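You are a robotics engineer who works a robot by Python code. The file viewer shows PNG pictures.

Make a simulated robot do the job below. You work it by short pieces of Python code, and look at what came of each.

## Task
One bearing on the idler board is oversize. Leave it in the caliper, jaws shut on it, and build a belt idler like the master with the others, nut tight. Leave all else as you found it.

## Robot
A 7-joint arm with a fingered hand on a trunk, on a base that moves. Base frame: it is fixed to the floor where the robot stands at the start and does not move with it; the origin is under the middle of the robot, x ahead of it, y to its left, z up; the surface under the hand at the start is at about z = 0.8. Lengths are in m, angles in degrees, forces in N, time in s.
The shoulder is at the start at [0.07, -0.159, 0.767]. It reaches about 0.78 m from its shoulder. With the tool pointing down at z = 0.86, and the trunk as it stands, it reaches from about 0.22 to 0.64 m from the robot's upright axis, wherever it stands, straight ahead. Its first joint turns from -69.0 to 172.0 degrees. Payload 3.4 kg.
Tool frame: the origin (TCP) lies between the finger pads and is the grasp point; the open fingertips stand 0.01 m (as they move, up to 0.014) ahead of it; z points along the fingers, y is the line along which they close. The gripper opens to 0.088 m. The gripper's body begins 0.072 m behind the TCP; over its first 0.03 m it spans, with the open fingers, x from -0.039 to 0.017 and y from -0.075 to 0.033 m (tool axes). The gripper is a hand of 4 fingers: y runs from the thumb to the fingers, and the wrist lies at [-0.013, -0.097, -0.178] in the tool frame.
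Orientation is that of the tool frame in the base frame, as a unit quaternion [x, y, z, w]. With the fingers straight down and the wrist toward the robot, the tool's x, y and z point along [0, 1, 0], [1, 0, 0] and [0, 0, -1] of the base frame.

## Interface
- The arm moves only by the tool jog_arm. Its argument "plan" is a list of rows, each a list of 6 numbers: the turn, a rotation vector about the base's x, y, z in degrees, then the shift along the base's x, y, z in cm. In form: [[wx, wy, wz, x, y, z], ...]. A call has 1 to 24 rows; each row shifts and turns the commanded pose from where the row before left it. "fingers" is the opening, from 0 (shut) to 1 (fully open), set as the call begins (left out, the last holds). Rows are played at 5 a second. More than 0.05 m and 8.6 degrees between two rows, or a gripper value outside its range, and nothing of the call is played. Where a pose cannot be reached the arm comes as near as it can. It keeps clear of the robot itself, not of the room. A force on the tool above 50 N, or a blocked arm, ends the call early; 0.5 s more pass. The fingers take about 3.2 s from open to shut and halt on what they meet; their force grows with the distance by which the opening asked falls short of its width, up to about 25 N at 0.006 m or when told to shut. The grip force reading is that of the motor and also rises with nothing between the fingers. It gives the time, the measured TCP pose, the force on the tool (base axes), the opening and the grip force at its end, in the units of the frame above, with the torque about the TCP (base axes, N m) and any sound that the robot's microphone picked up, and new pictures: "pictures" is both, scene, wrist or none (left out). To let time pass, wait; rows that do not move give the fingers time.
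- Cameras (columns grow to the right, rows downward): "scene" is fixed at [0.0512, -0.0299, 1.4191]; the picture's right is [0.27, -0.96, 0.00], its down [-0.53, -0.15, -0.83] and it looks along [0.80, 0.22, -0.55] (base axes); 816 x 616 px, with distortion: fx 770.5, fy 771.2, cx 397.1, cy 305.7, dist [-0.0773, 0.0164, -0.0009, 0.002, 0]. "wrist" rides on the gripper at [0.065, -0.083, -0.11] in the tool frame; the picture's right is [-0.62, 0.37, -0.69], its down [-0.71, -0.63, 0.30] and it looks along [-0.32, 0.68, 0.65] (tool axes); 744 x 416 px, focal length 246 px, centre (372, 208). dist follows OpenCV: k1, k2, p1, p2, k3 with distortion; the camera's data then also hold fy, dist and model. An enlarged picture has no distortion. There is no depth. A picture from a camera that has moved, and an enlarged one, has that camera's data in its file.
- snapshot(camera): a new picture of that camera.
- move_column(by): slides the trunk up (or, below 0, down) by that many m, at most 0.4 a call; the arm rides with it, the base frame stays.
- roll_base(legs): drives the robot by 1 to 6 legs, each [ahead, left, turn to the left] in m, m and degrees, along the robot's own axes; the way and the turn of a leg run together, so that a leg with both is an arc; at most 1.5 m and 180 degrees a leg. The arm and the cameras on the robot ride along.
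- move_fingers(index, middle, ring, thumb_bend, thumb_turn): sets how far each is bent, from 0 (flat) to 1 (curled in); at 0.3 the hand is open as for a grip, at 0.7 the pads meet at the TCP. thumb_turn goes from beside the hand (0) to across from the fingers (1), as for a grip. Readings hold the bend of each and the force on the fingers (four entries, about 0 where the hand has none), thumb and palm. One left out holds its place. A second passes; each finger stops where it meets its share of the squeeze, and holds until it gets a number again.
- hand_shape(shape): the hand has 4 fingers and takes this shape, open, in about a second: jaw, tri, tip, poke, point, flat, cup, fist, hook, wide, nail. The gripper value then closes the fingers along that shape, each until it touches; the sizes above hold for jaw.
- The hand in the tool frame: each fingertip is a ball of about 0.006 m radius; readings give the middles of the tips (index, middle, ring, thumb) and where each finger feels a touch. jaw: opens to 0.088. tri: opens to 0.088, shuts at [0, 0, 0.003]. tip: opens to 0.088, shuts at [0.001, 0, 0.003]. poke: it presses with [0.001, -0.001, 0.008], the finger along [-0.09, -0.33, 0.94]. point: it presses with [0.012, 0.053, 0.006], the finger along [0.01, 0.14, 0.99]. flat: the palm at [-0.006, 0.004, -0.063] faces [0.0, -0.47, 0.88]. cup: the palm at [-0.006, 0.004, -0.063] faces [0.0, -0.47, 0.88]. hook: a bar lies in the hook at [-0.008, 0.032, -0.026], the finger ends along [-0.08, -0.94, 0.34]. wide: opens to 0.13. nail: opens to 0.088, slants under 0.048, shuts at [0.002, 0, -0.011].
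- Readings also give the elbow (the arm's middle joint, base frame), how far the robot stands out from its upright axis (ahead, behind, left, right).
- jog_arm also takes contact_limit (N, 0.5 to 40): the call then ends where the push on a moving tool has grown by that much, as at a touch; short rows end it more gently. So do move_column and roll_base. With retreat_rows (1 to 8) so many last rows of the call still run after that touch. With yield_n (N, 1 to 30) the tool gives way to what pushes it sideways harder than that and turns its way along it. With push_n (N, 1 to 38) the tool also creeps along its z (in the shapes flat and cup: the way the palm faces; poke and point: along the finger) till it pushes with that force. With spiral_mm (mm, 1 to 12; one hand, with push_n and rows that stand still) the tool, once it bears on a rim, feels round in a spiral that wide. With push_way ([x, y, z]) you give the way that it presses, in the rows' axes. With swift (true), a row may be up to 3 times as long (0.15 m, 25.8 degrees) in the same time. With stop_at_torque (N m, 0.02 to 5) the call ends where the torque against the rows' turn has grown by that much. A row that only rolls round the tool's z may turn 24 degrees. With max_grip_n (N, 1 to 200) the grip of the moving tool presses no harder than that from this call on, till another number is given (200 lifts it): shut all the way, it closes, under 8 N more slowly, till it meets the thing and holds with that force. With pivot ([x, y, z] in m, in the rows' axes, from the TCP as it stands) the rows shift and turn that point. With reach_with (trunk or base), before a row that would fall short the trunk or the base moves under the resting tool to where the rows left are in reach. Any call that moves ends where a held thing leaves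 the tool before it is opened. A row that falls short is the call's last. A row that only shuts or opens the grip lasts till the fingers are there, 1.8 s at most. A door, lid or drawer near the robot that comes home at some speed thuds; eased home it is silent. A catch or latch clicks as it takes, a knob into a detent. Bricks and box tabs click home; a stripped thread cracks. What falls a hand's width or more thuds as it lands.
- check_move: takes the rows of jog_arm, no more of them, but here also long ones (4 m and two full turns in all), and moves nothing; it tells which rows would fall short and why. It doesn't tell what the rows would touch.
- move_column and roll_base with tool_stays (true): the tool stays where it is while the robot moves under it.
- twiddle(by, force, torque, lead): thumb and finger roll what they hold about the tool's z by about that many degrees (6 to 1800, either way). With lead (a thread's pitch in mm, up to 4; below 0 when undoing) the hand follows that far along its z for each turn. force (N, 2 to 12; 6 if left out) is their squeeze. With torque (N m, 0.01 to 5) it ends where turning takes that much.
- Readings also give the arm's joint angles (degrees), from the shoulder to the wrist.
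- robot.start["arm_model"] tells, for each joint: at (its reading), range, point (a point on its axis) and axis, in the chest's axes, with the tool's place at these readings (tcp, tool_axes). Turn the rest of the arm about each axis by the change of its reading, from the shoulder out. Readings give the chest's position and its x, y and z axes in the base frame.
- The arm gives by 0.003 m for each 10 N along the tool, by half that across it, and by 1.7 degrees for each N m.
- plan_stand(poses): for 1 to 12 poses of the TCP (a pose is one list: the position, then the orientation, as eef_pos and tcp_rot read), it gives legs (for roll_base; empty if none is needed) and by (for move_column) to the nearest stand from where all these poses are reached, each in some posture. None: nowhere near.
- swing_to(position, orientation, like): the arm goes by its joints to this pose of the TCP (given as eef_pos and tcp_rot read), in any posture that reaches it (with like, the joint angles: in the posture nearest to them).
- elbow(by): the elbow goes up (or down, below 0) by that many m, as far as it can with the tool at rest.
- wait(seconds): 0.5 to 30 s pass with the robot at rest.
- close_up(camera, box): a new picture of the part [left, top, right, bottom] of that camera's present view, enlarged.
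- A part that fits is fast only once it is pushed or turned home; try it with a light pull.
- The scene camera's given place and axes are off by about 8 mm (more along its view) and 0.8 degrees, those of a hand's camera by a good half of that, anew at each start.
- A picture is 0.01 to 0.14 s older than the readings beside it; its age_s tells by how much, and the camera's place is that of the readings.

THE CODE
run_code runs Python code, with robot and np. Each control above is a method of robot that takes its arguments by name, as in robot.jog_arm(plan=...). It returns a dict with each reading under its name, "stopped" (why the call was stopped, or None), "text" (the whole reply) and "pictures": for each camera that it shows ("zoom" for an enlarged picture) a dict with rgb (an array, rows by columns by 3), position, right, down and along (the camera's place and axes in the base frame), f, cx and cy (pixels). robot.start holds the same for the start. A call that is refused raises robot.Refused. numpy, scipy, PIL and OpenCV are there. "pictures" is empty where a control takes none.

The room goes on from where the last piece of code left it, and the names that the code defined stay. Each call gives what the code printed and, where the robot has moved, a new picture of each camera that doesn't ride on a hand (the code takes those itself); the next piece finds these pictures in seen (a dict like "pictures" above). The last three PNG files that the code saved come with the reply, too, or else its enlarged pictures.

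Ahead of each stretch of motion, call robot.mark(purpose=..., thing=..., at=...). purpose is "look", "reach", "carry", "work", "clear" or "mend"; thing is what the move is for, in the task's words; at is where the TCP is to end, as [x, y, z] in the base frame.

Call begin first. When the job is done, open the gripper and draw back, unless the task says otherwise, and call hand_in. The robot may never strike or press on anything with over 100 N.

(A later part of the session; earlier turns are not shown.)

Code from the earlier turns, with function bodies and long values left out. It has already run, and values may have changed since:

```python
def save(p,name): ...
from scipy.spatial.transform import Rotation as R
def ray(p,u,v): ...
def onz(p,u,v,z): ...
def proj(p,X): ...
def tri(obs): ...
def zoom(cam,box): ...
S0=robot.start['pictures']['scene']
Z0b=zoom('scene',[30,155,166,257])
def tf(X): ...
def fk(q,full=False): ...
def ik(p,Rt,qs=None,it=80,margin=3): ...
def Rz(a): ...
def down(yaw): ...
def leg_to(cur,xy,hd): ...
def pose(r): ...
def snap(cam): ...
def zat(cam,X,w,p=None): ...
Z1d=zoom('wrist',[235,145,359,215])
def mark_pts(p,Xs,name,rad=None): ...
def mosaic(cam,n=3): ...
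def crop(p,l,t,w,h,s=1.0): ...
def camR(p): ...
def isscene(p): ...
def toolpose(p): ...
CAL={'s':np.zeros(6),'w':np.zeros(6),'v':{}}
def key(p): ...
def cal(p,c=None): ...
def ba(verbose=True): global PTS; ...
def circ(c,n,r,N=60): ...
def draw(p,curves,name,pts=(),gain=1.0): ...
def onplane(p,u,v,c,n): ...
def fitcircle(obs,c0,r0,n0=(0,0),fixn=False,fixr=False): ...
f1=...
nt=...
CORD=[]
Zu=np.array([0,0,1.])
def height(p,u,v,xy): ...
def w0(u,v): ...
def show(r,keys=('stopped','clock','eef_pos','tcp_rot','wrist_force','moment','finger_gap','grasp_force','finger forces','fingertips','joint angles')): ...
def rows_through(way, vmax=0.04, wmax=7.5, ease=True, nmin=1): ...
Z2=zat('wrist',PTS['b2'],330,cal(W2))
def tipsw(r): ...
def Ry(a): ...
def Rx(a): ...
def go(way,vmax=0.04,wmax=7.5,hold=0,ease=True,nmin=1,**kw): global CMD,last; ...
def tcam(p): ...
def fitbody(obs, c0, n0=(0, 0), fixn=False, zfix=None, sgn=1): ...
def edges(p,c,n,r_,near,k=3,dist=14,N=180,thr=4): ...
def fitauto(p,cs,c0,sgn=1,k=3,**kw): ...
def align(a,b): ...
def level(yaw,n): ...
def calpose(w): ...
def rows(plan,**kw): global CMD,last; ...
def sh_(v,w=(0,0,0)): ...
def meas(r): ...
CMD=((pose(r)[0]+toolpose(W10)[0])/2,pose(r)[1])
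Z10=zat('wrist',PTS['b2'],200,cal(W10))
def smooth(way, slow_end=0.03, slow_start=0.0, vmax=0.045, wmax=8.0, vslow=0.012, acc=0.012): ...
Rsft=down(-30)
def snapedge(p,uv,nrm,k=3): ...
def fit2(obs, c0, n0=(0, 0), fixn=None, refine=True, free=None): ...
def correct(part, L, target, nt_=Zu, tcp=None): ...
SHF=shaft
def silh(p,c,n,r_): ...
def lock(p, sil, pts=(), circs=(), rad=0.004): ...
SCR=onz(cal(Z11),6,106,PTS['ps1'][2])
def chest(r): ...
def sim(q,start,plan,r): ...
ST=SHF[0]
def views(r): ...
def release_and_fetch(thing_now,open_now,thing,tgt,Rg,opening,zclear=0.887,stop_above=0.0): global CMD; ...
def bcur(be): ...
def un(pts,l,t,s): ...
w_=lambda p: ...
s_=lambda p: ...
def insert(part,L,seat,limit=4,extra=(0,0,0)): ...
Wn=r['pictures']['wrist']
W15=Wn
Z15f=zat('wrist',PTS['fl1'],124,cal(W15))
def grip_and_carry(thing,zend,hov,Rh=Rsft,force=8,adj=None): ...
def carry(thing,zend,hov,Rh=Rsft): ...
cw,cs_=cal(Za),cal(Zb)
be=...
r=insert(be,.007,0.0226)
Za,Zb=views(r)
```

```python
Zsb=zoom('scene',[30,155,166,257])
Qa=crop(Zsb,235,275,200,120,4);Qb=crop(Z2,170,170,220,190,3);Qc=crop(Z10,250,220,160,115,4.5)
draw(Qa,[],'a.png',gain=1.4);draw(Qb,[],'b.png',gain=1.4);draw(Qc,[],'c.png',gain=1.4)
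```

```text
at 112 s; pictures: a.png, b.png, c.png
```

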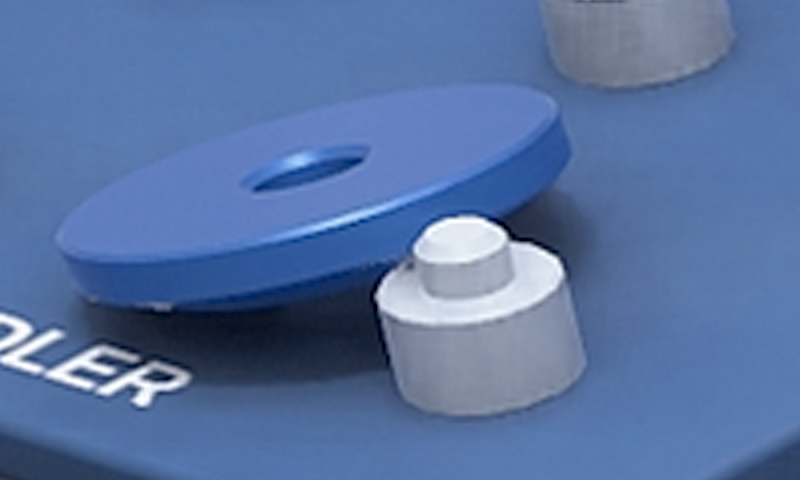

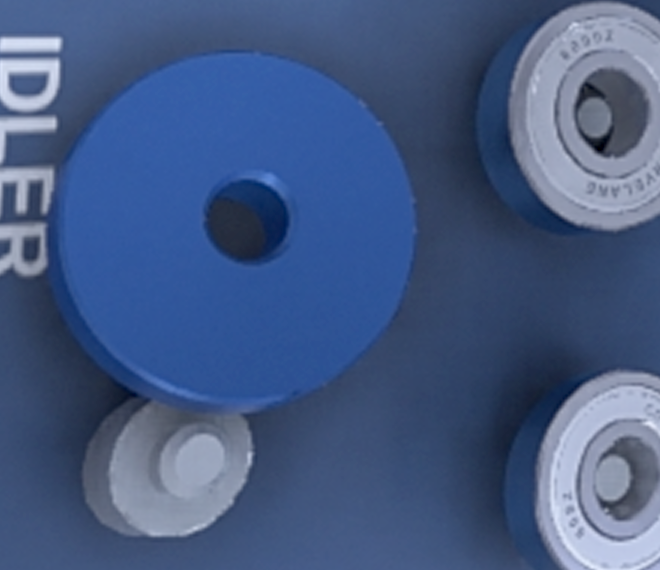

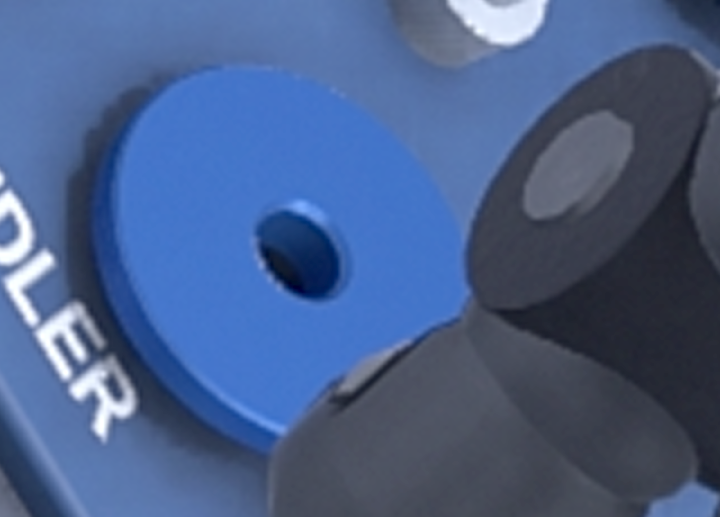

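```python
fu=fit2([(cal(Zsb),[(.0003,.0179,un([(54,242),(100,192),(200,143),(320,103),(440,85),(520,85),(557,105),(150,260),(280,238),(420,199)],235,275,4)),(.0032,.018,un([(100,303),(160,307),(530,200),(568,163)],235,275,4))]),
 (cal(Z2),[(.0004,.018,un([(230,50),(330,80),(400,160),(415,240),(385,325),(130,85)],170,170,3)),(.0032,.018,un([(60,305),(105,375),(200,412)],170,170,3))]),
 (cal(Z10),[(.0004,.018,un([(240,65),(340,92),(420,165),(460,228),(170,85)],250,220,4.5)),(.0032,.018,un([(93,220),(118,320),(175,398),(240,445)],250,220,4.5))])],PTS['fl1'],n0=(.08,.19))
PEG={'f':PTS['pegf'],'n':PTS['pegn']}
cb_=cal(Zsb);draw(Zsb,[circ(fu[0]-h*fu[1],fu[1],.018) for h in (.0004,.0032)],'a.png',gain=1.3)
for k in ('spacer','b1','b2','b3','fl2'): PEG[k]=np.r_[PTS[k][:2],PTS['pegf'][2]]
def dcyl(X,c,n,r_,L):
    d=X-c;h=-(d@n);rad=np.linalg.norm(d+h*n);a=rad-r_;b=max(-h,h-L)
    return np.hypot(max(a,0),max(b,0)) if (a>0 or b>0) else max(a,b)
def dpegs(X): return min((min(dcyl(X,c,Zu,.003,.004),dcyl(X,c-.0035*Zu,Zu,.007,.01)),k) for k,c in PEG.items())
for yaw in (-50,-45,-40,-35,-30,-20,0,15,20,25):
    Rg=align(Zu,fu[1])@down(yaw);t=fu[0]-0.0017*fu[1]-Rg@np.array([0,0,.0028])
    T=[t+Rg@np.array(x) for x in [(.007,.027,.003),(-.0075,.027,.003),(0,-.028,.0024),(0,-.031,.005)]]
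    print(yaw,[(round((dpegs(X)[0]-.006)*1e3,1),dpegs(X)[1],round((X[2]-.006-.8045)*1e3,1)) for X in T])
```

```text
fit [1042.21  802.61  815.5 ] [0.0751 0.2021 0.9765] tilt 12.45 rms 1.16 max 2.7 []
-50 [(np.float64(9.8), 'b3', np.float64(4.7)), (np.float64(9.8), 'f', np.float64(7.4)), (np.float64(15.6), 'spacer', np.float64(0.8)), (np.float64(16.1), 'spacer', np.float64(-2.1))]
-45 [(np.float64(7.8), 'b2', np.float64(4.2)), (np.float64(9.0), 'b3', np.float64(7.0)), (np.float64(18.0), 'spacer', np.float64(1.2)), (np.float64(18.7), 'spacer', np.float64(-1.6))]
-40 [(np.float64(5.6), 'b2', np.float64(3.7)), (np.float64(8.2), 'b3', np.float64(6.6)), (np.float64(20.4), 'spacer', np.float64(1.7)), (np.float64(21.4), 'spacer', np.float64(-1.0))]
-35 [(np.float64(3.4), 'b2', np.float64(3.2)), (np.float64(7.9), 'b3', np.float64(6.2)), (np.float64(22.8), 'spacer', np.float64(2.2)), (np.float64(23.9), 'spacer', np.float64(-0.5))]
-30 [(np.float64(1.4), 'b2', np.float64(2.6)), (np.float64(8.0), 'b3', np.float64(5.7)), (np.float64(23.3), 'f', np.float64(2.7)), (np.float64(25.4), 'f', np.float64(0.1))]
-20 [(np.float64(-1.5), 'b2', np.float64(1.6)), (np.float64(9.7), 'b3', np.float64(4.7)), (np.float64(20.4), 'f', np.float64(3.8)), (np.float64(22.4), 'f', np.float64(1.2))]
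0 [(np.float64(0.1), 'b2', np.float64(-0.3)), (np.float64(1.4), 'b2', np.float64(2.6)), (np.float64(13.8), 'f', np.float64(5.8)), (np.float64(15.6), 'f', np.float64(3.5))]
15 [(np.float64(6.1), 'b2', np.float64(-1.5)), (np.float64(-2.3), 'b2', np.float64(1.1)), (np.float64(8.6), 'f', np.float64(7.2)), (np.float64(10.1), 'f', np.float64(5.1))]
20 [(np.float64(8.4), 'b2', np.float64(-1.8)), (np.float64(-2.2), 'b2', np.float64(0.6)), (np.float64(6.9), 'f', np.float64(7.6)), (np.float64(8.3), 'f', np.float64(5.5))]
25 [(np.float64(10.8), 'b2', np.float64(-2.1)), (np.float64(-1.4), 'b2', np.float64(0.1)), (np.float64(5.2), 'f', np.float64(8.0)), (np.float64(6.5), 'f', np.float64(6.0))]
at 112 s; pictures: a.png
```

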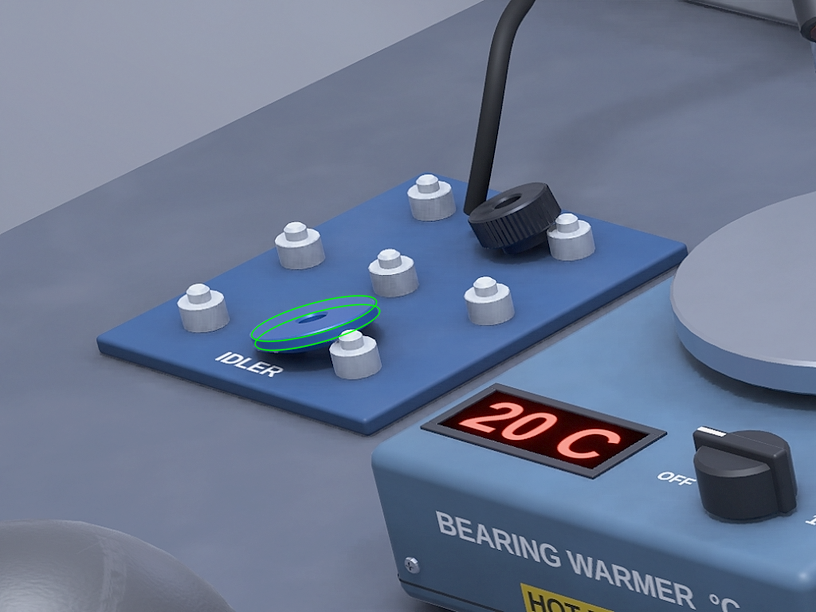

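```python
CMD=(CMD[0]+[0,-0.0005,0.0015],CMD[1])
Rg=align(Zu,fu[1])@down(-34);tgt=fu[0]-0.0017*fu[1]-Rg@np.array([0,0,.0028])+[0.0003,-0.0004,0]
r=release_and_fetch('second 608 bearing',0.33,'upper flange (flat side up)',tgt,Rg,0.485,stop_above=0.014)
W16=r['pictures']['wrist'];Za=zoom('wrist',[262,215,422,305]);draw(Za,[],'a.png',gain=1.5)
draw(zat('scene',tgt+[0,0,.01],136,cal(S0)),[],'b.png',gain=1.2)
Z16w=zoom('wrist',[220,140,500,297]);draw(Z16w,[],'c.png',gain=1.5)
```

```text
None [0.0, 0.0, 0.0, 0.1, 0.1, 0.1]
17 every row is in reach
fingertips at the 
{'stopped': None, 'clock': 119.2, 'eef_pos': [1.0417, 0.8015, 0.8297], 'tcp_rot': [0.879, 0.464, -0.081, 0.07], 'wrist_force': [1.0, -0.5, -0.9], 'moment': [-0.01, 0.01, -0.04], 'finger_gap': 0.0406, 'grasp_force': 0.1, 'finger forces': [0.0, 0.0, 0.2, 0.0, 0.0, 0.0], 'fingertips': [[0.007, 0.026, 0.0026], [-0.007, 0.0261, 0.0031], [-0.0216, -0.0057, -0.0469], [0.0002, -0.0274, 0.0028]], 'joint angles': [102.0, 41.4, 82.5, 87.3, -122.3, -95.8, 76.9]}
[1.0426 0.8024 0.8306] [1.0424 0.8018 0.8305] [0.7563, 0.68, 0.9957]
at 119 s; pictures: scene, a.png, b.png, c.png
```

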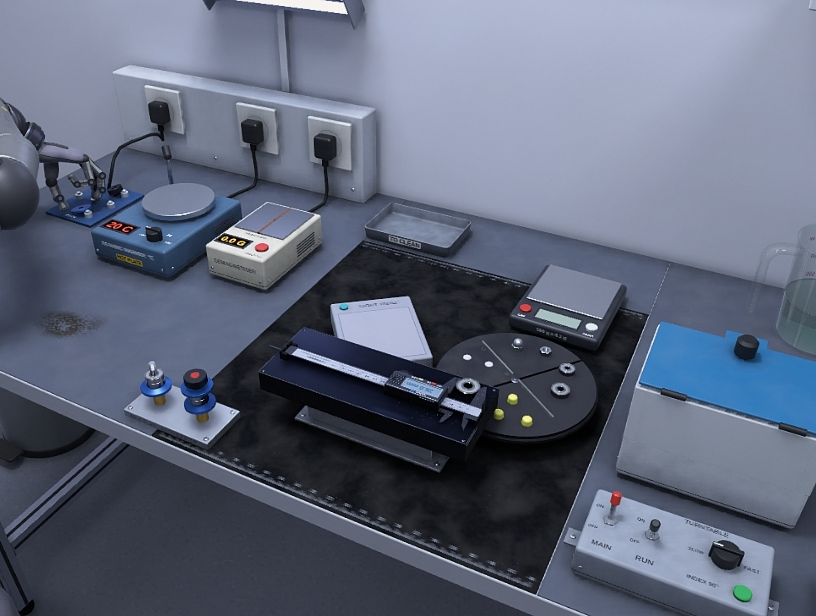

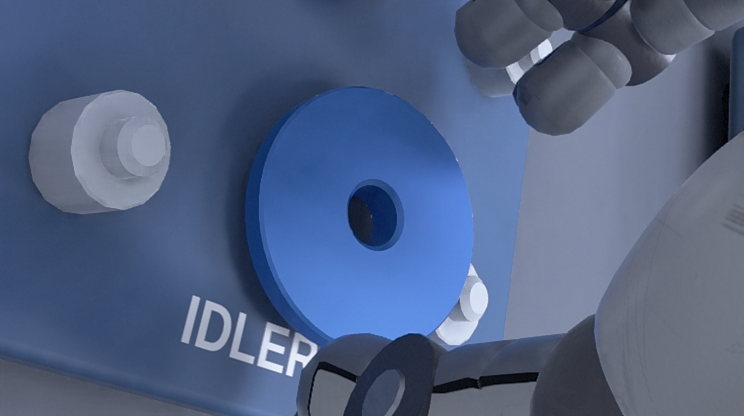

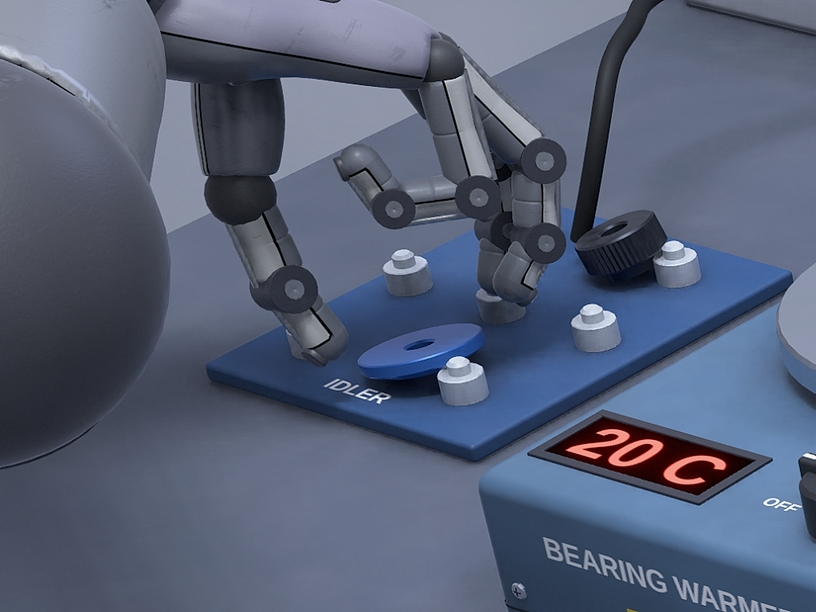

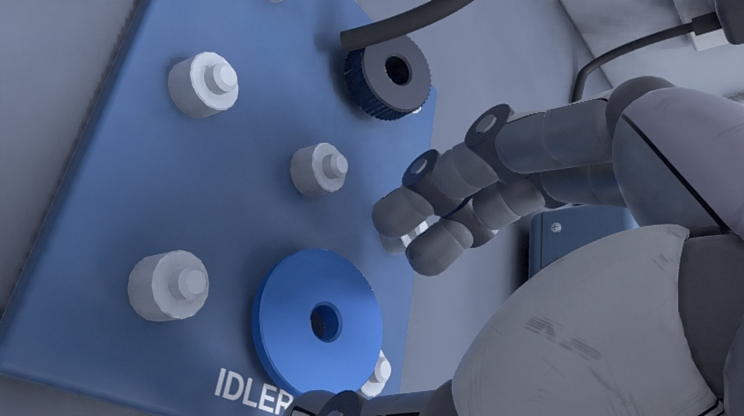

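```python
cw=cal(Za);tp,tR=toolpose(W16)
fv=fit2([(cw,[(.0004,.018,[(345,87),(400,97),(445,142),(470,197),(473,250),(455,305),(259,200),(272,143),(300,105),(268,262),(295,308)]),(.0032,.018,[(245,210),(255,158),(255,272),(282,318)])])],fu[0],n0=fu[1][:2]/fu[1][2],fixn=200)
print('in tool',tR.T@(fv[0]-tp)*1e3,tR.T@fv[1])
d=(fv[0]-0.0017*fv[1])-(tp+tR@np.array([0,-0.0003,.0028]));print('move',d*1e3)
Z16n=zat('wrist',PTS['nut']+[0.005,0,0.01],124,cal(W16));draw(Z16n,[],'a.png',gain=2.0)
print('pegs',onz(cal(Z16w),225,77,PTS['pegf'][2]),onz(cal(Z16w),196,281,PTS['pegf'][2]),onz(cal(Z16w),340,164,PTS['pegf'][2]))
for z in (.8045,.806): print(z,proj(cw,circ(np.r_[onz(cw,149,144,PTS['pegf'][2])[:2],z],Zu,.007))[:,0].min())
```

```text
fit [1042.28  802.77  816.52] [0.0785 0.2021 0.9762] tilt 12.52 rms 1.61 max 6.1 []
in tool [ 3.1708 -1.7703 14.3041] [ 0.0035  0.0004 -1.    ]
move [ -0.4676   0.7358 -13.6297]
pegs [1.0898 0.8405 0.8177] [1.0457 0.8418 0.8177] [1.0822 0.8018 0.8177]
0.8045 19.260123671042777
0.806 27.31455719698107
at 119 s; pictures: a.png
```

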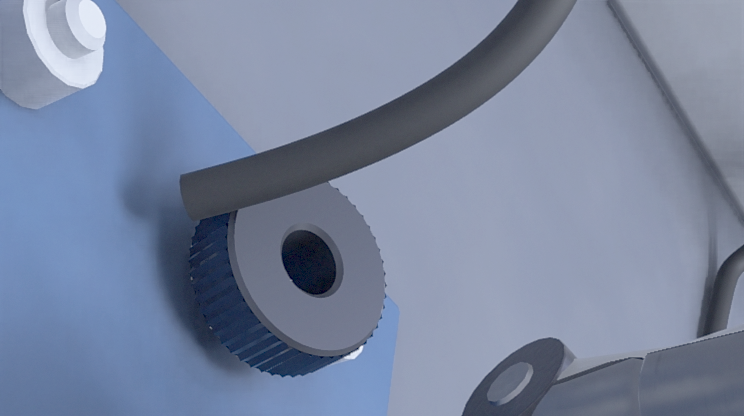

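```python
d=np.array([-0.0004,0.0006,-0.0135])
r=rows([sh_(d*.38),sh_(d*.37),sh_(d*.25)],contact_limit=3);show(r)
assert max(r['finger forces'])<3
r=rows([[0]*6],fingers=0,max_grip_n=8,pictures='wrist');show(r);print(r.get('touch'))
Za=zoom('wrist',[262,215,422,305]);draw(Za,[],'a.png',gain=1.5)
draw(zat('scene',tgt+[0,0,.01],136,cal(S0)),[],'b.png',gain=1.2)
```

```text
{'stopped': None, 'clock': 120.4, 'eef_pos': [1.0422, 0.8013, 0.8183], 'tcp_rot': [0.879, 0.464, -0.081, 0.07], 'wrist_force': [0.3, 0.4, 0.2], 'moment': [0.02, -0.02, 0.03], 'finger_gap': 0.0406, 'grasp_force': 0.0, 'finger forces': [0.0, 0.0, 0.0, 0.0, 0.3, 0.0], 'fingertips': [[0.007, 0.026, 0.0026], [-0.007, 0.0261, 0.0031], [-0.0216, -0.0057, -0.0469], [0.0002, -0.0274, 0.0028]], 'joint angles': [101.1, 41.4, 81.6, 87.7, -122.8, -94.7, 78.1]}
{'stopped': None, 'clock': 122.3, 'eef_pos': [1.0421, 0.8013, 0.8181], 'tcp_rot': [0.88, 0.464, -0.081, 0.071], 'wrist_force': [-0.6, -0.4, 0.6], 'moment': [-0.01, -0.06, 0.01], 'finger_gap': 0.0252, 'grasp_force': 8.0, 'finger forces': [5.0, 3.5, 0.1, 0.0, 8.5, 0.0], 'fingertips': [[0.0071, 0.0159, 0.0042], [-0.0064, 0.0152, 0.0031], [-0.0209, -0.0063, -0.051], [-0.0008, -0.0268, 0.0037]], 'joint angles': [101.1, 41.5, 81.6, 87.8, -122.8, -94.7, 78.2]}
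[[0.0064, 0.0133, 0.0047], [-0.0048, 0.0112, 0.0028], None, [0.0008, -0.0242, 0.004]]
at 122 s; pictures: scene, a.png, b.png
```

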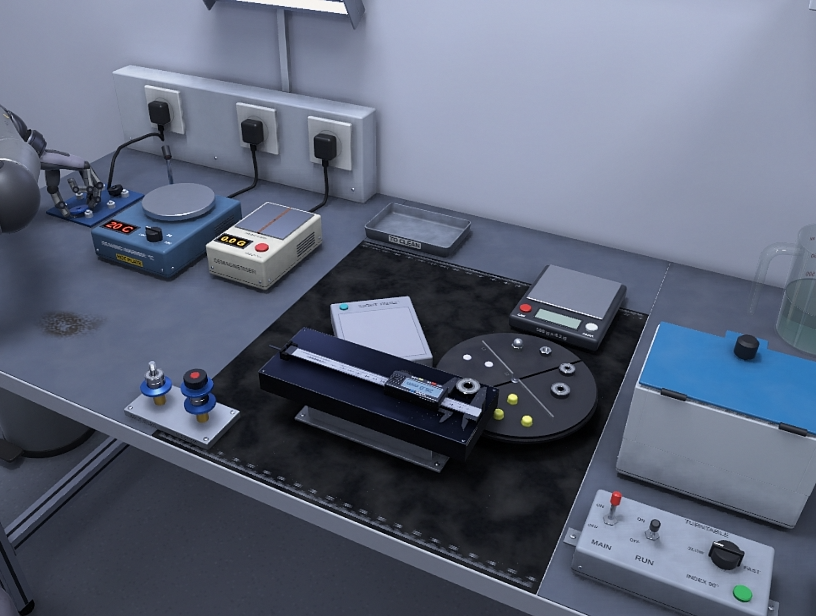

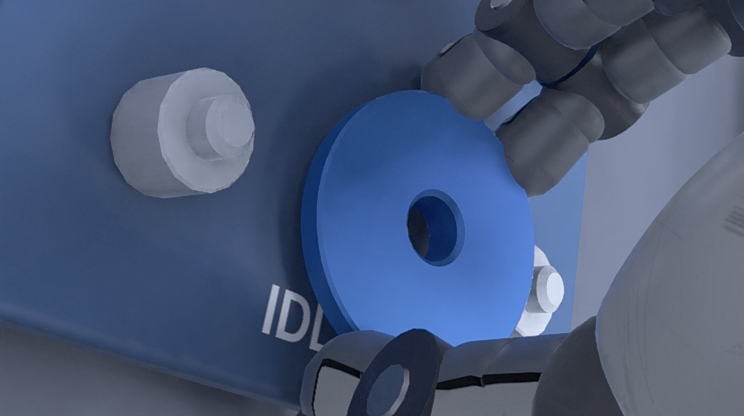

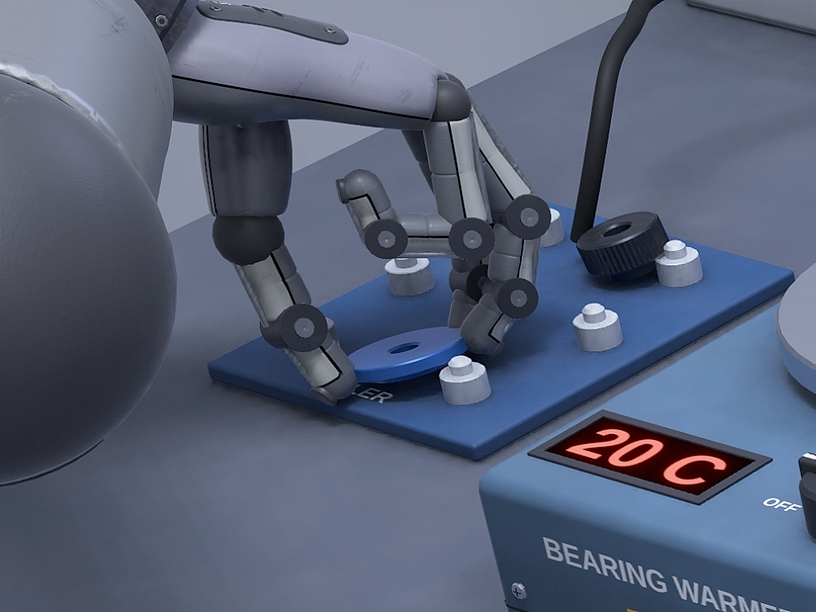

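```python
robot.mark(purpose='carry',thing='upper flange onto the idler shaft',at=[float(ST[0]),float(ST[1]),0.863])
r=rows([sh_([0,0.0005,0.004]),sh_([0,0.001,0.007]),sh_([0,0,0.007])],pictures='wrist');show(r);print(r.get('touch'))
Za=zoom('wrist',[262,215,422,305]);draw(Za,[],'a.png',gain=1.5)
Zb=zat('scene',tgt+[0,0,.01],136,cal(S0));draw(Zb,[],'b.png',gain=1.2)
```

```text
{'stopped': None, 'clock': 123.5, 'eef_pos': [1.0404, 0.8039, 0.8346], 'tcp_rot': [0.88, 0.463, -0.081, 0.07], 'wrist_force': [0.3, 0.1, -1.2], 'moment': [-0.01, 0.02, 0.01], 'finger_gap': 0.0252, 'grasp_force': 7.7, 'finger forces': [4.6, 3.4, 0.0, 0.1, 8.3, 0.0], 'fingertips': [[0.0077, 0.0157, 0.0034], [-0.0064, 0.0152, 0.0031], [-0.0218, -0.0039, -0.0545], [-0.0008, -0.0268, 0.0037]], 'joint angles': [101.7, 41.2, 83.8, 87.4, -122.5, -96.9, 76.5]}
[[0.0073, 0.011, 0.0036], [-0.005, 0.0114, 0.0029], None, [-0.0004, -0.0226, 0.0027]]
at 123 s; pictures: scene, a.png, b.png
```

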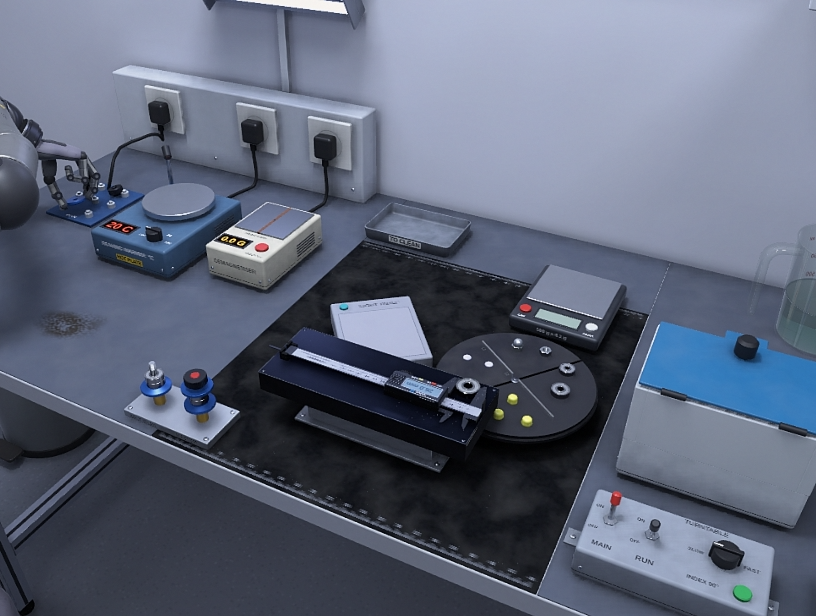

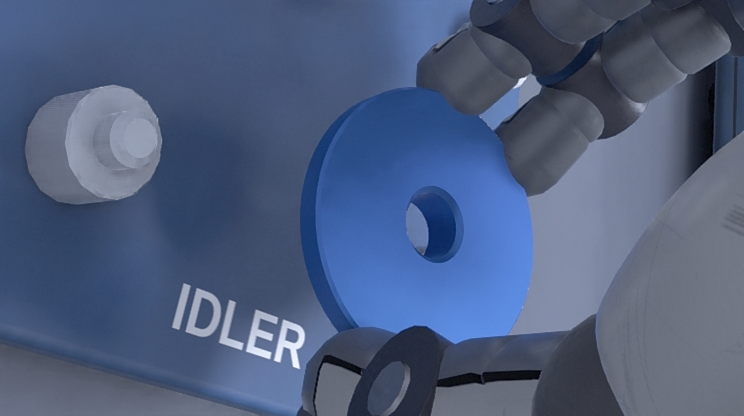

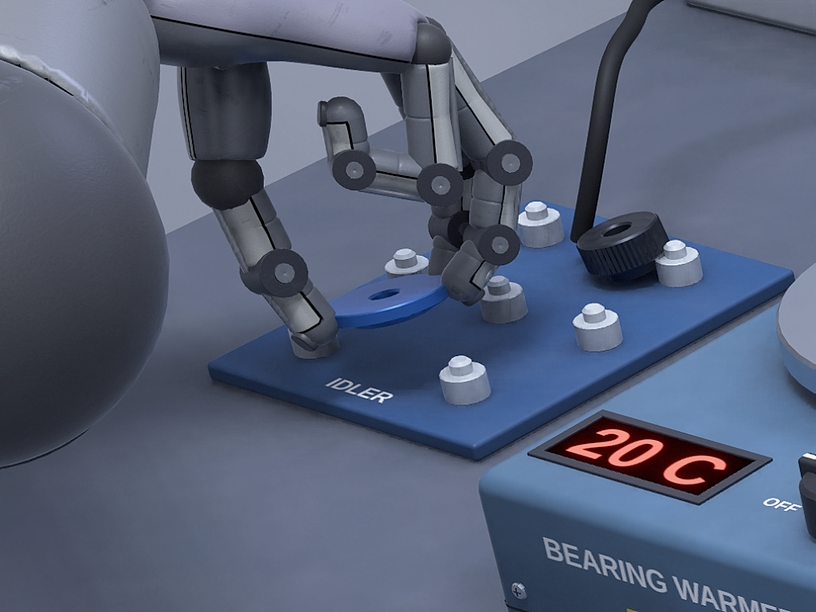

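```python
Rh=Rsft;hov=ST-Rh@np.array([0.0005,-0.0055,0])+0.019*Zu
p0,R0=CMD;mid=R.from_matrix([Rh,R0]).mean(weights=[.35,.65]).as_matrix()
way=[(p0+[-0.02,-0.008,0.035],R0),(p0+[-0.09,-0.06,0.075],mid),(hov+[0.06,0.06,0.03],Rh),(hov+[0.008,0.008,0.010],Rh),(hov,Rh)]
plan=smooth(way,slow_end=0.005,vslow=0.009);t=robot.check_move(plan=plan)['text'];print(len(plan),t[:40]);assert t.startswith('every row')
r=rows(plan,pictures='wrist');show(r);print(r.get('touch'),r['elbow']);print(CMD[0],meas(r)[0])
Za,Zb=views(r)
```

```text
17 every row is in reach
fingertips at the 
{'stopped': None, 'clock': 128.1, 'eef_pos': [0.6458, 0.4122, 0.8885], 'tcp_rot': [0.867, 0.498, -0.002, -0.002], 'wrist_force': [-0.4, 0.2, -0.5], 'moment': [-0.01, -0.03, -0.03], 'finger_gap': 0.0255, 'grasp_force': 8.2, 'finger forces': [5.0, 3.5, 0.0, 0.1, 8.2, 0.0], 'fingertips': [[0.0067, 0.0165, 0.0042], [-0.0064, 0.0152, 0.0031], [-0.0218, -0.0039, -0.0545], [-0.0008, -0.0268, 0.0037]], 'joint angles': [123.1, 131.0, 106.8, 104.3, -104.0, -98.1, -2.1]}
[[0.0068, 0.0121, 0.0043], [-0.005, 0.0117, 0.0029], None, [0.0014, -0.0234, 0.003]] [0.393, 0.5914, 0.8698]
[0.6469 0.4139 0.8886] [0.6463 0.4129 0.8891]
at 128 s; pictures: scene, a.png, b.png
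```

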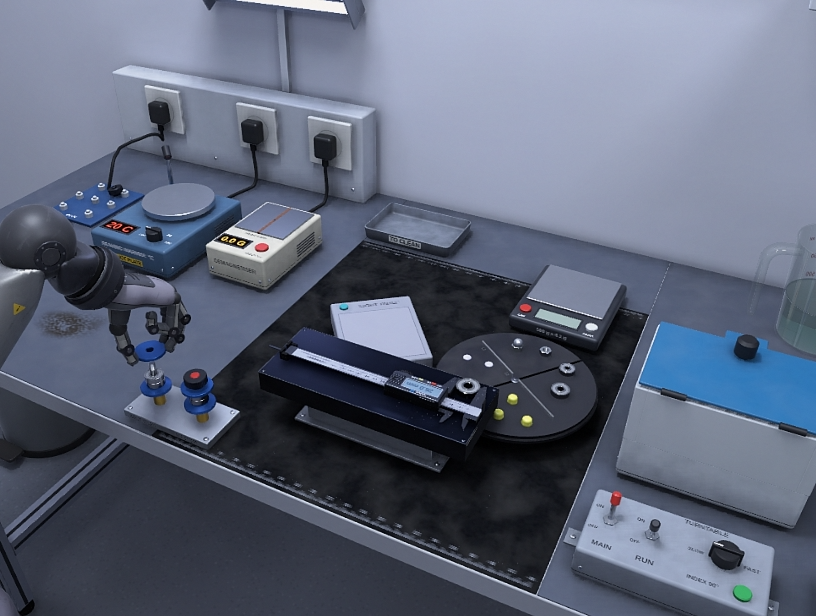

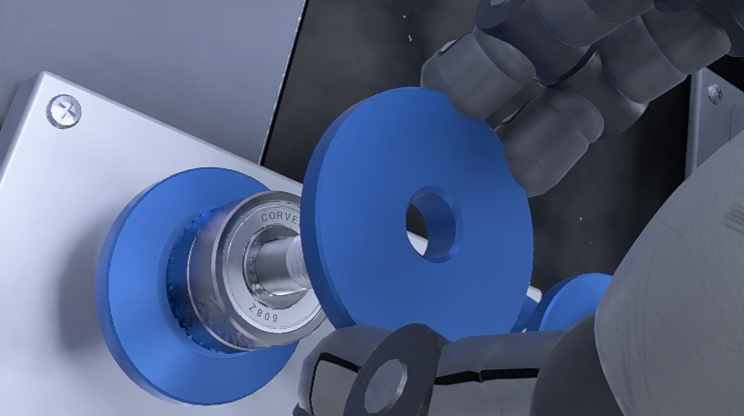

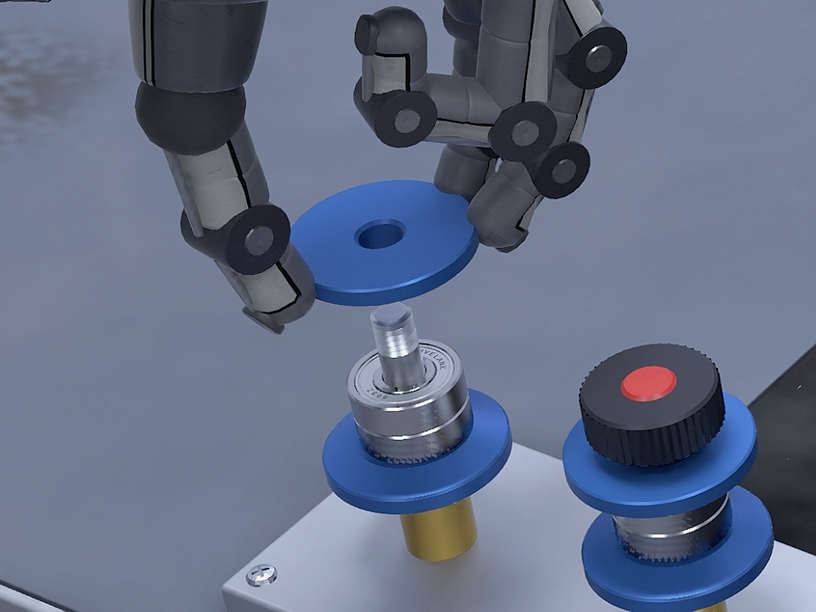

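```python
lock(Za,[(278,239),(290,236),(285,293),(300,290)],pts=[(SCR,64,110)],circs=[(.0085,.004,[(286,260),(289,244),(292,278)])],rad=.0039)
cw,cs_=cal(Za),cal(Zb)
fl=fit2([(cw,[(.0032,.018,[(300,215),(309,165),(308,272),(325,312)]),(.0004,.018,[(314,205),(325,152),(355,108),(400,87),(323,268),(531,215),(533,255),(518,318)]),(0,.0049,[(432,186),(463,228),(440,263),(406,220)])]),
 (cs_,[(.0004,.018,[(298,220),(330,196),(370,182),(410,180),(340,292),(380,290),(430,275),(465,250)]),(.0032,.018,[(330,303),(365,306),(410,298),(450,278),(472,256)]),(0,.0049,[(355,237),(380,219),(406,230),(382,249)])])],CMD[0])
print('bottom-shaft',(fl[0]-.007*fl[1]-ST)*1e3)
cur=[circ(fl[0]-h*fl[1],fl[1],r_) for h,r_ in [(0,.0049),(.0004,.018),(.0032,.018)]]+[circ(ST,Zu,.0031),circ(ST-.0085*SHF[1],Zu,.004)]
draw(crop(cw,240,70,330,280,2.2),cur,'a.png',gain=1.3);draw(crop(cs_,270,170,230,190,3.3),cur,'b.png',gain=1.3)
```

```text
lock [-0.1148 -0.4447 -0.3093] [-0.0663 -0.016  -0.0471] res [ 0.5  0.2  0.  -0.4  1.2  0.1  0.3 -0.1  0.7]
fit [643.56 416.62 887.83] [ 0.0076 -0.003   1.    ] tilt 0.47 rms 0.66 max 1.6 []
bottom-shaft [ 1.1219 -0.4828 11.2325]
at 128 s; pictures: a.png, b.png
```

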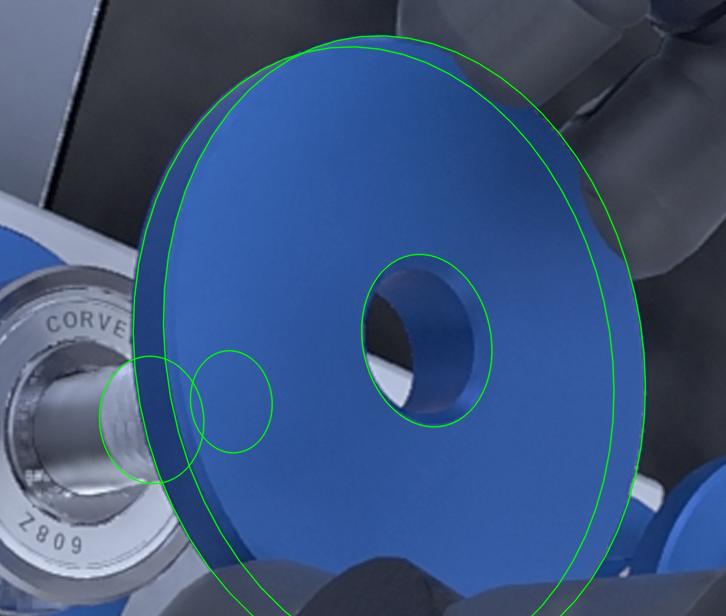

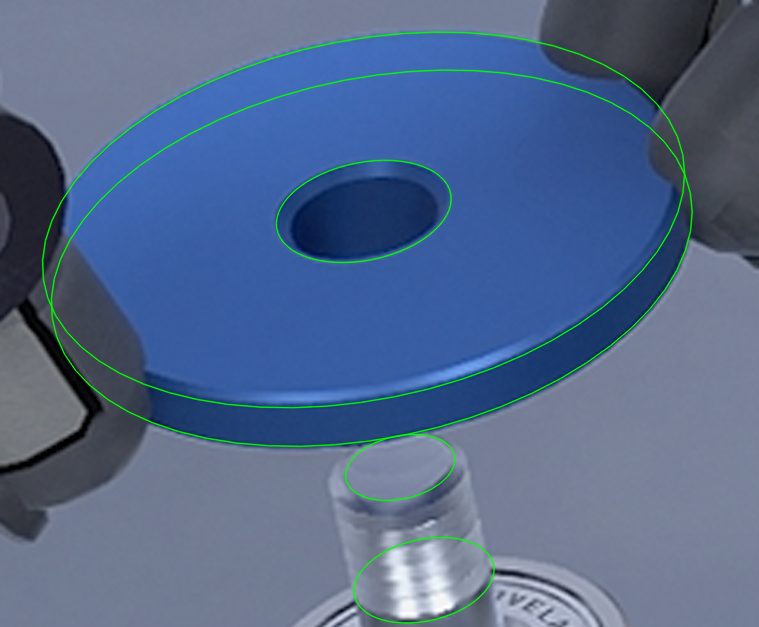

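```python
r=insert(fl,.007,0.0152)
Za,Zb=views(r)
Zsn=zoom('scene',[50,125,186,227]);Qn=crop(Zsn,310,310,200,160,4);draw(Qn,[],'c.png',gain=1.8)
```

```text
{'stopped': None, 'clock': 130.9, 'eef_pos': [0.6445, 0.4134, 0.8615], 'tcp_rot': [0.867, 0.499, 0.004, -0.001], 'wrist_force': [-0.9, -1.6, 2.1], 'moment': [-0.02, 0.01, -0.03], 'finger_gap': 0.0259, 'grasp_force': 7.8, 'finger forces': [5.1, 4.3, 0.1, 0.1, 8.5, 0.1], 'fingertips': [[0.0067, 0.0165, 0.0042], [-0.0064, 0.0152, 0.0031], [-0.0218, -0.0039, -0.0545], [-0.0008, -0.0268, 0.0037]], 'joint angles': [125.5, 135.0, 102.3, 106.7, -105.1, -94.9, -3.0]}
[[0.0073, 0.0119, 0.0041], [-0.0049, 0.012, 0.0035], None, [-0.0003, -0.0228, 0.0023]] [0.6457 0.4144 0.8613] [0.6459 0.414  0.862 ]
at 131 s; pictures: scene, a.png, b.png, c.png
```

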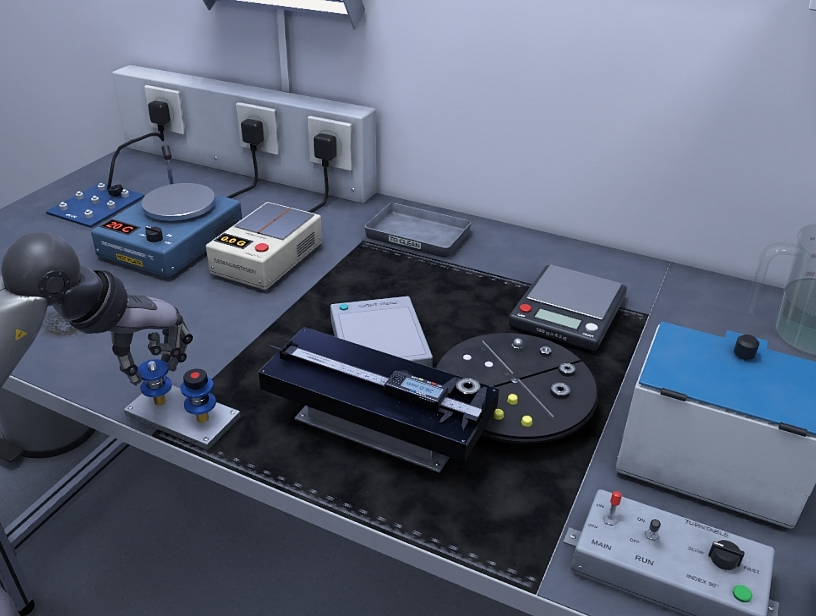

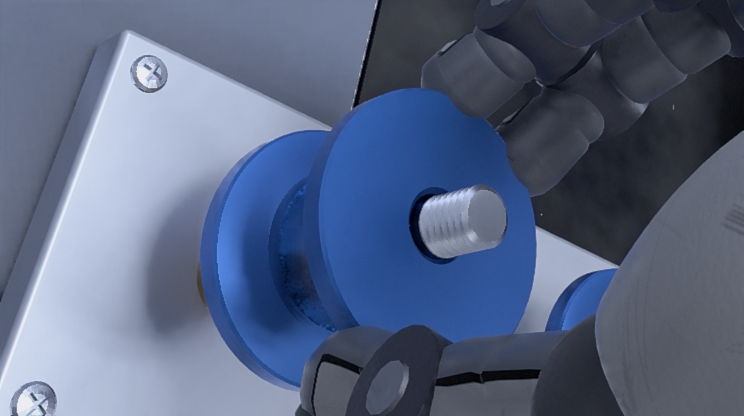

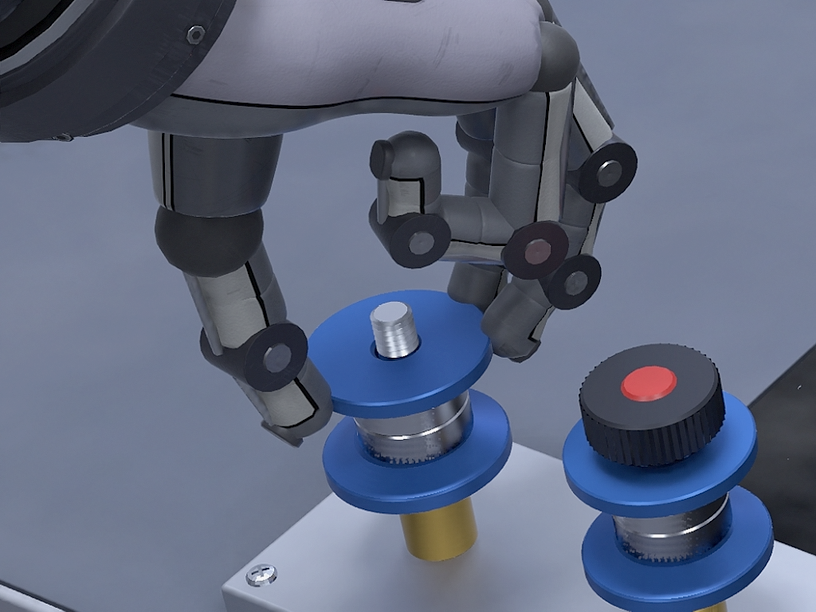

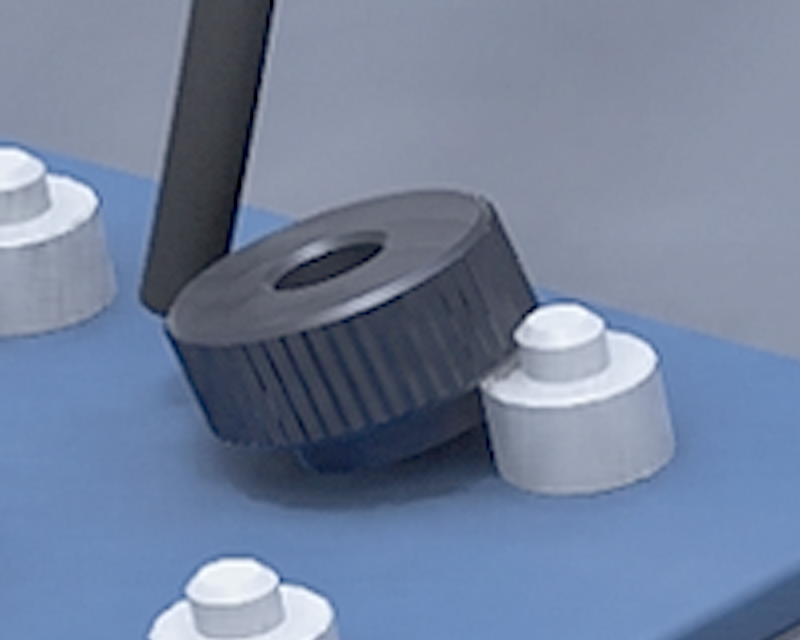

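```python
CAL['v'][key(W16)]=np.array([-0.0003,0.0002,-0.0009,0,0,0])
nu=fit2([(cal(Zsn),[(.0003,.0121,un([(166,322),(200,270),(280,228),(380,197),(450,190),(488,205)],310,310,4)),(.0008,.0125,un([(220,348),(300,335),(400,298),(470,250)],310,310,4)),(.0095,.0125,un([(240,447),(300,445),(380,423),(460,392)],310,310,4)),(0,.0044,un([(274,281),(330,240),(388,240),(335,282)],310,310,4))]),
 (cal(Z16n),[(0,.0118,[(234,235),(243,282),(275,328),(320,350)]),(.0008,.0125,[(228,245),(240,293),(272,335),(320,356),(384,280),(365,222),(378,322)]),(.0095,.0125,[(190,265),(202,315),(235,357),(280,377)]),(0,.0044,[(280,248),(303,223),(343,268),(322,297)])]),
 (cal(Z1d),[(.0006,.0124,[(415,217),(445,209),(485,226),(499,260)]),(.0095,.0125,[(410,302),(445,313)])])],nt[0],n0=nt[1][:2]/nt[1][2])
cw_=np.array([(190,196),(260,180),(340,153),(420,118),(490,70),(530,22)]);cs=np.array([(477,212),(483,165),(489,120),(496,75),(503,40),(512,15),(522,0)])
csd=np.concatenate([np.linspace(cs[i],cs[i+1],30) for i in range(len(cs)-1)]);cA,cB=cal(Z16n),cal(Z0b);CORD2=[]
for u,v in cw_:
    rs=[tri([(cA,u,v),(cB,a,b)]) for a,b in csd];i=int(np.argmin([e[0] for _,e in rs]));print('cord',rs[i][0],round(rs[i][1][0],4));CORD2.append(rs[i][0])
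CP=np.array(CORD2+[c+[-0.0004,0.0003,0.0005] for c in CORD[4:]]+[[1.20,0.80,0.875],[1.235,0.79,0.885]]);print(CP)
CPd=np.concatenate([np.linspace(CP[i],CP[i+1],12) for i in range(len(CP)-1)])
def chain(pts,rs):
    pts=np.array(pts);return [(a+(b-a)*t,r0+(r1-r0)*t) for a,b,r0,r1 in zip(pts,pts[1:],rs,rs[1:]) for t in np.linspace(0,1,6)]
HM={'index':chain([(.002,.023,.003),(.005,.030,-.010),(.008,.031,-.031),(.011,.008,-.058)],[.0065,.008,.008,.008]),
'thumb':chain([(0,-.023,.003),(0,-.032,-.012),(0,-.041,-.036),(.002,-.04,-.075)],[.007,.009,.011,.015]),
'curled':chain([(-.007,.02,-.06),(-.007,.03,-.032),(-.007,.008,-.028),(-.021,.006,-.032),(-.021,.026,-.034)],[.008]*5),
'palm':[(np.array([x,y,-.072+.4*y*(y<0)]),.012) for x in (-.027,-.01,.008) for y in (-.03,-.01,.005,.02)]}
def clear(t,Rg):
    o={}
    for k,L in HM.items():
        o[k]=(round(1e3*min(np.linalg.norm(CPd-(t+Rg@c),axis=1).min()-r_-.003 for c,r_ in L),1),round(1e3*min(dpegs(t+Rg@c)[0]-r_ for c,r_ in L),1))
    return {k:(float(a),float(b)) for k,(a,b) in o.items()}
for yaw in (-70,-60,-50,-40,-30,-20):
    Rg=align(Zu,nu[1])@down(yaw);t=nu[0]-0.004*nu[1]-Rg@np.array([0.0005,0,.003])
    print(yaw,clear(t,Rg),'thumb z',round(1e3*((t+Rg@np.array([0,-.023,.003]))[2]-.806),1))
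draw(Qn,[circ(nu[0]-h*nu[1],nu[1],r_) for h,r_ in [(0,.0044),(.0008,.0125),(.0095,.0125),(.014,.007)]],'a.png',gain=1.8)
draw(Z16n,[circ(nu[0]-h*nu[1],nu[1],r_) for h,r_ in [(0,.0044),(.0008,.0125),(.0095,.0125),(.014,.007)]],'b.png',gain=1.8)
```

```text
fit [1116.4   783.22  821.42] [-0.072   0.3081  0.9486] tilt 18.45 rms 2.13 max 5.0 []
cord [1.1204 0.7992 0.814 ] 0.0
cord [1.1211 0.7964 0.8228] 0.0
cord [1.1227 0.7937 0.8327] 0.0001
cord [1.1252 0.7915 0.8427] 0.0
cord [1.129  0.7903 0.8515] 0.0001
cord [1.1334 0.7904 0.8571] 0.0
[[1.1204 0.7992 0.814 ]
 [1.1211 0.7964 0.8228]
 [1.1227 0.7937 0.8327]
 [1.1252 0.7915 0.8427]
 [1.129  0.7903 0.8515]
 [1.1334 0.7904 0.8571]
 [1.1401 0.791  0.8639]
 [1.1535 0.7942 0.8679]
 [1.1658 0.7993 0.8668]
 [1.2    0.8    0.875 ]
 [1.235  0.79   0.885 ]]
-70 {'index': (3.5, 2.3), 'thumb': (2.7, 11.4), 'curled': (8.2, 27.6), 'palm': (19.4, 60.7)} thumb z 4.4
-60 {'index': (0.3, 4.0), 'thumb': (5.8, 6.7), 'curled': (7.1, 27.3), 'palm': (17.8, 60.8)} thumb z 4.7
-50 {'index': (-3.6, 5.5), 'thumb': (8.9, 2.6), 'curled': (5.8, 27.2), 'palm': (16.5, 61.1)} thumb z 5.2
-40 {'index': (-7.3, 7.0), 'thumb': (11.9, 0.1), 'curled': (4.2, 27.2), 'palm': (15.8, 60.6)} thumb z 5.9
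-30 {'index': (-8.3, 8.9), 'thumb': (14.7, -0.3), 'curled': (2.0, 27.3), 'palm': (15.5, 60.0)} thumb z 6.8
-20 {'index': (-5.1, 10.9), 'thumb': (17.4, 1.3), 'curled': (-0.4, 27.5), 'palm': (15.8, 59.4)} thumb z 7.8
at 131 s; pictures: a.png, b.png
```

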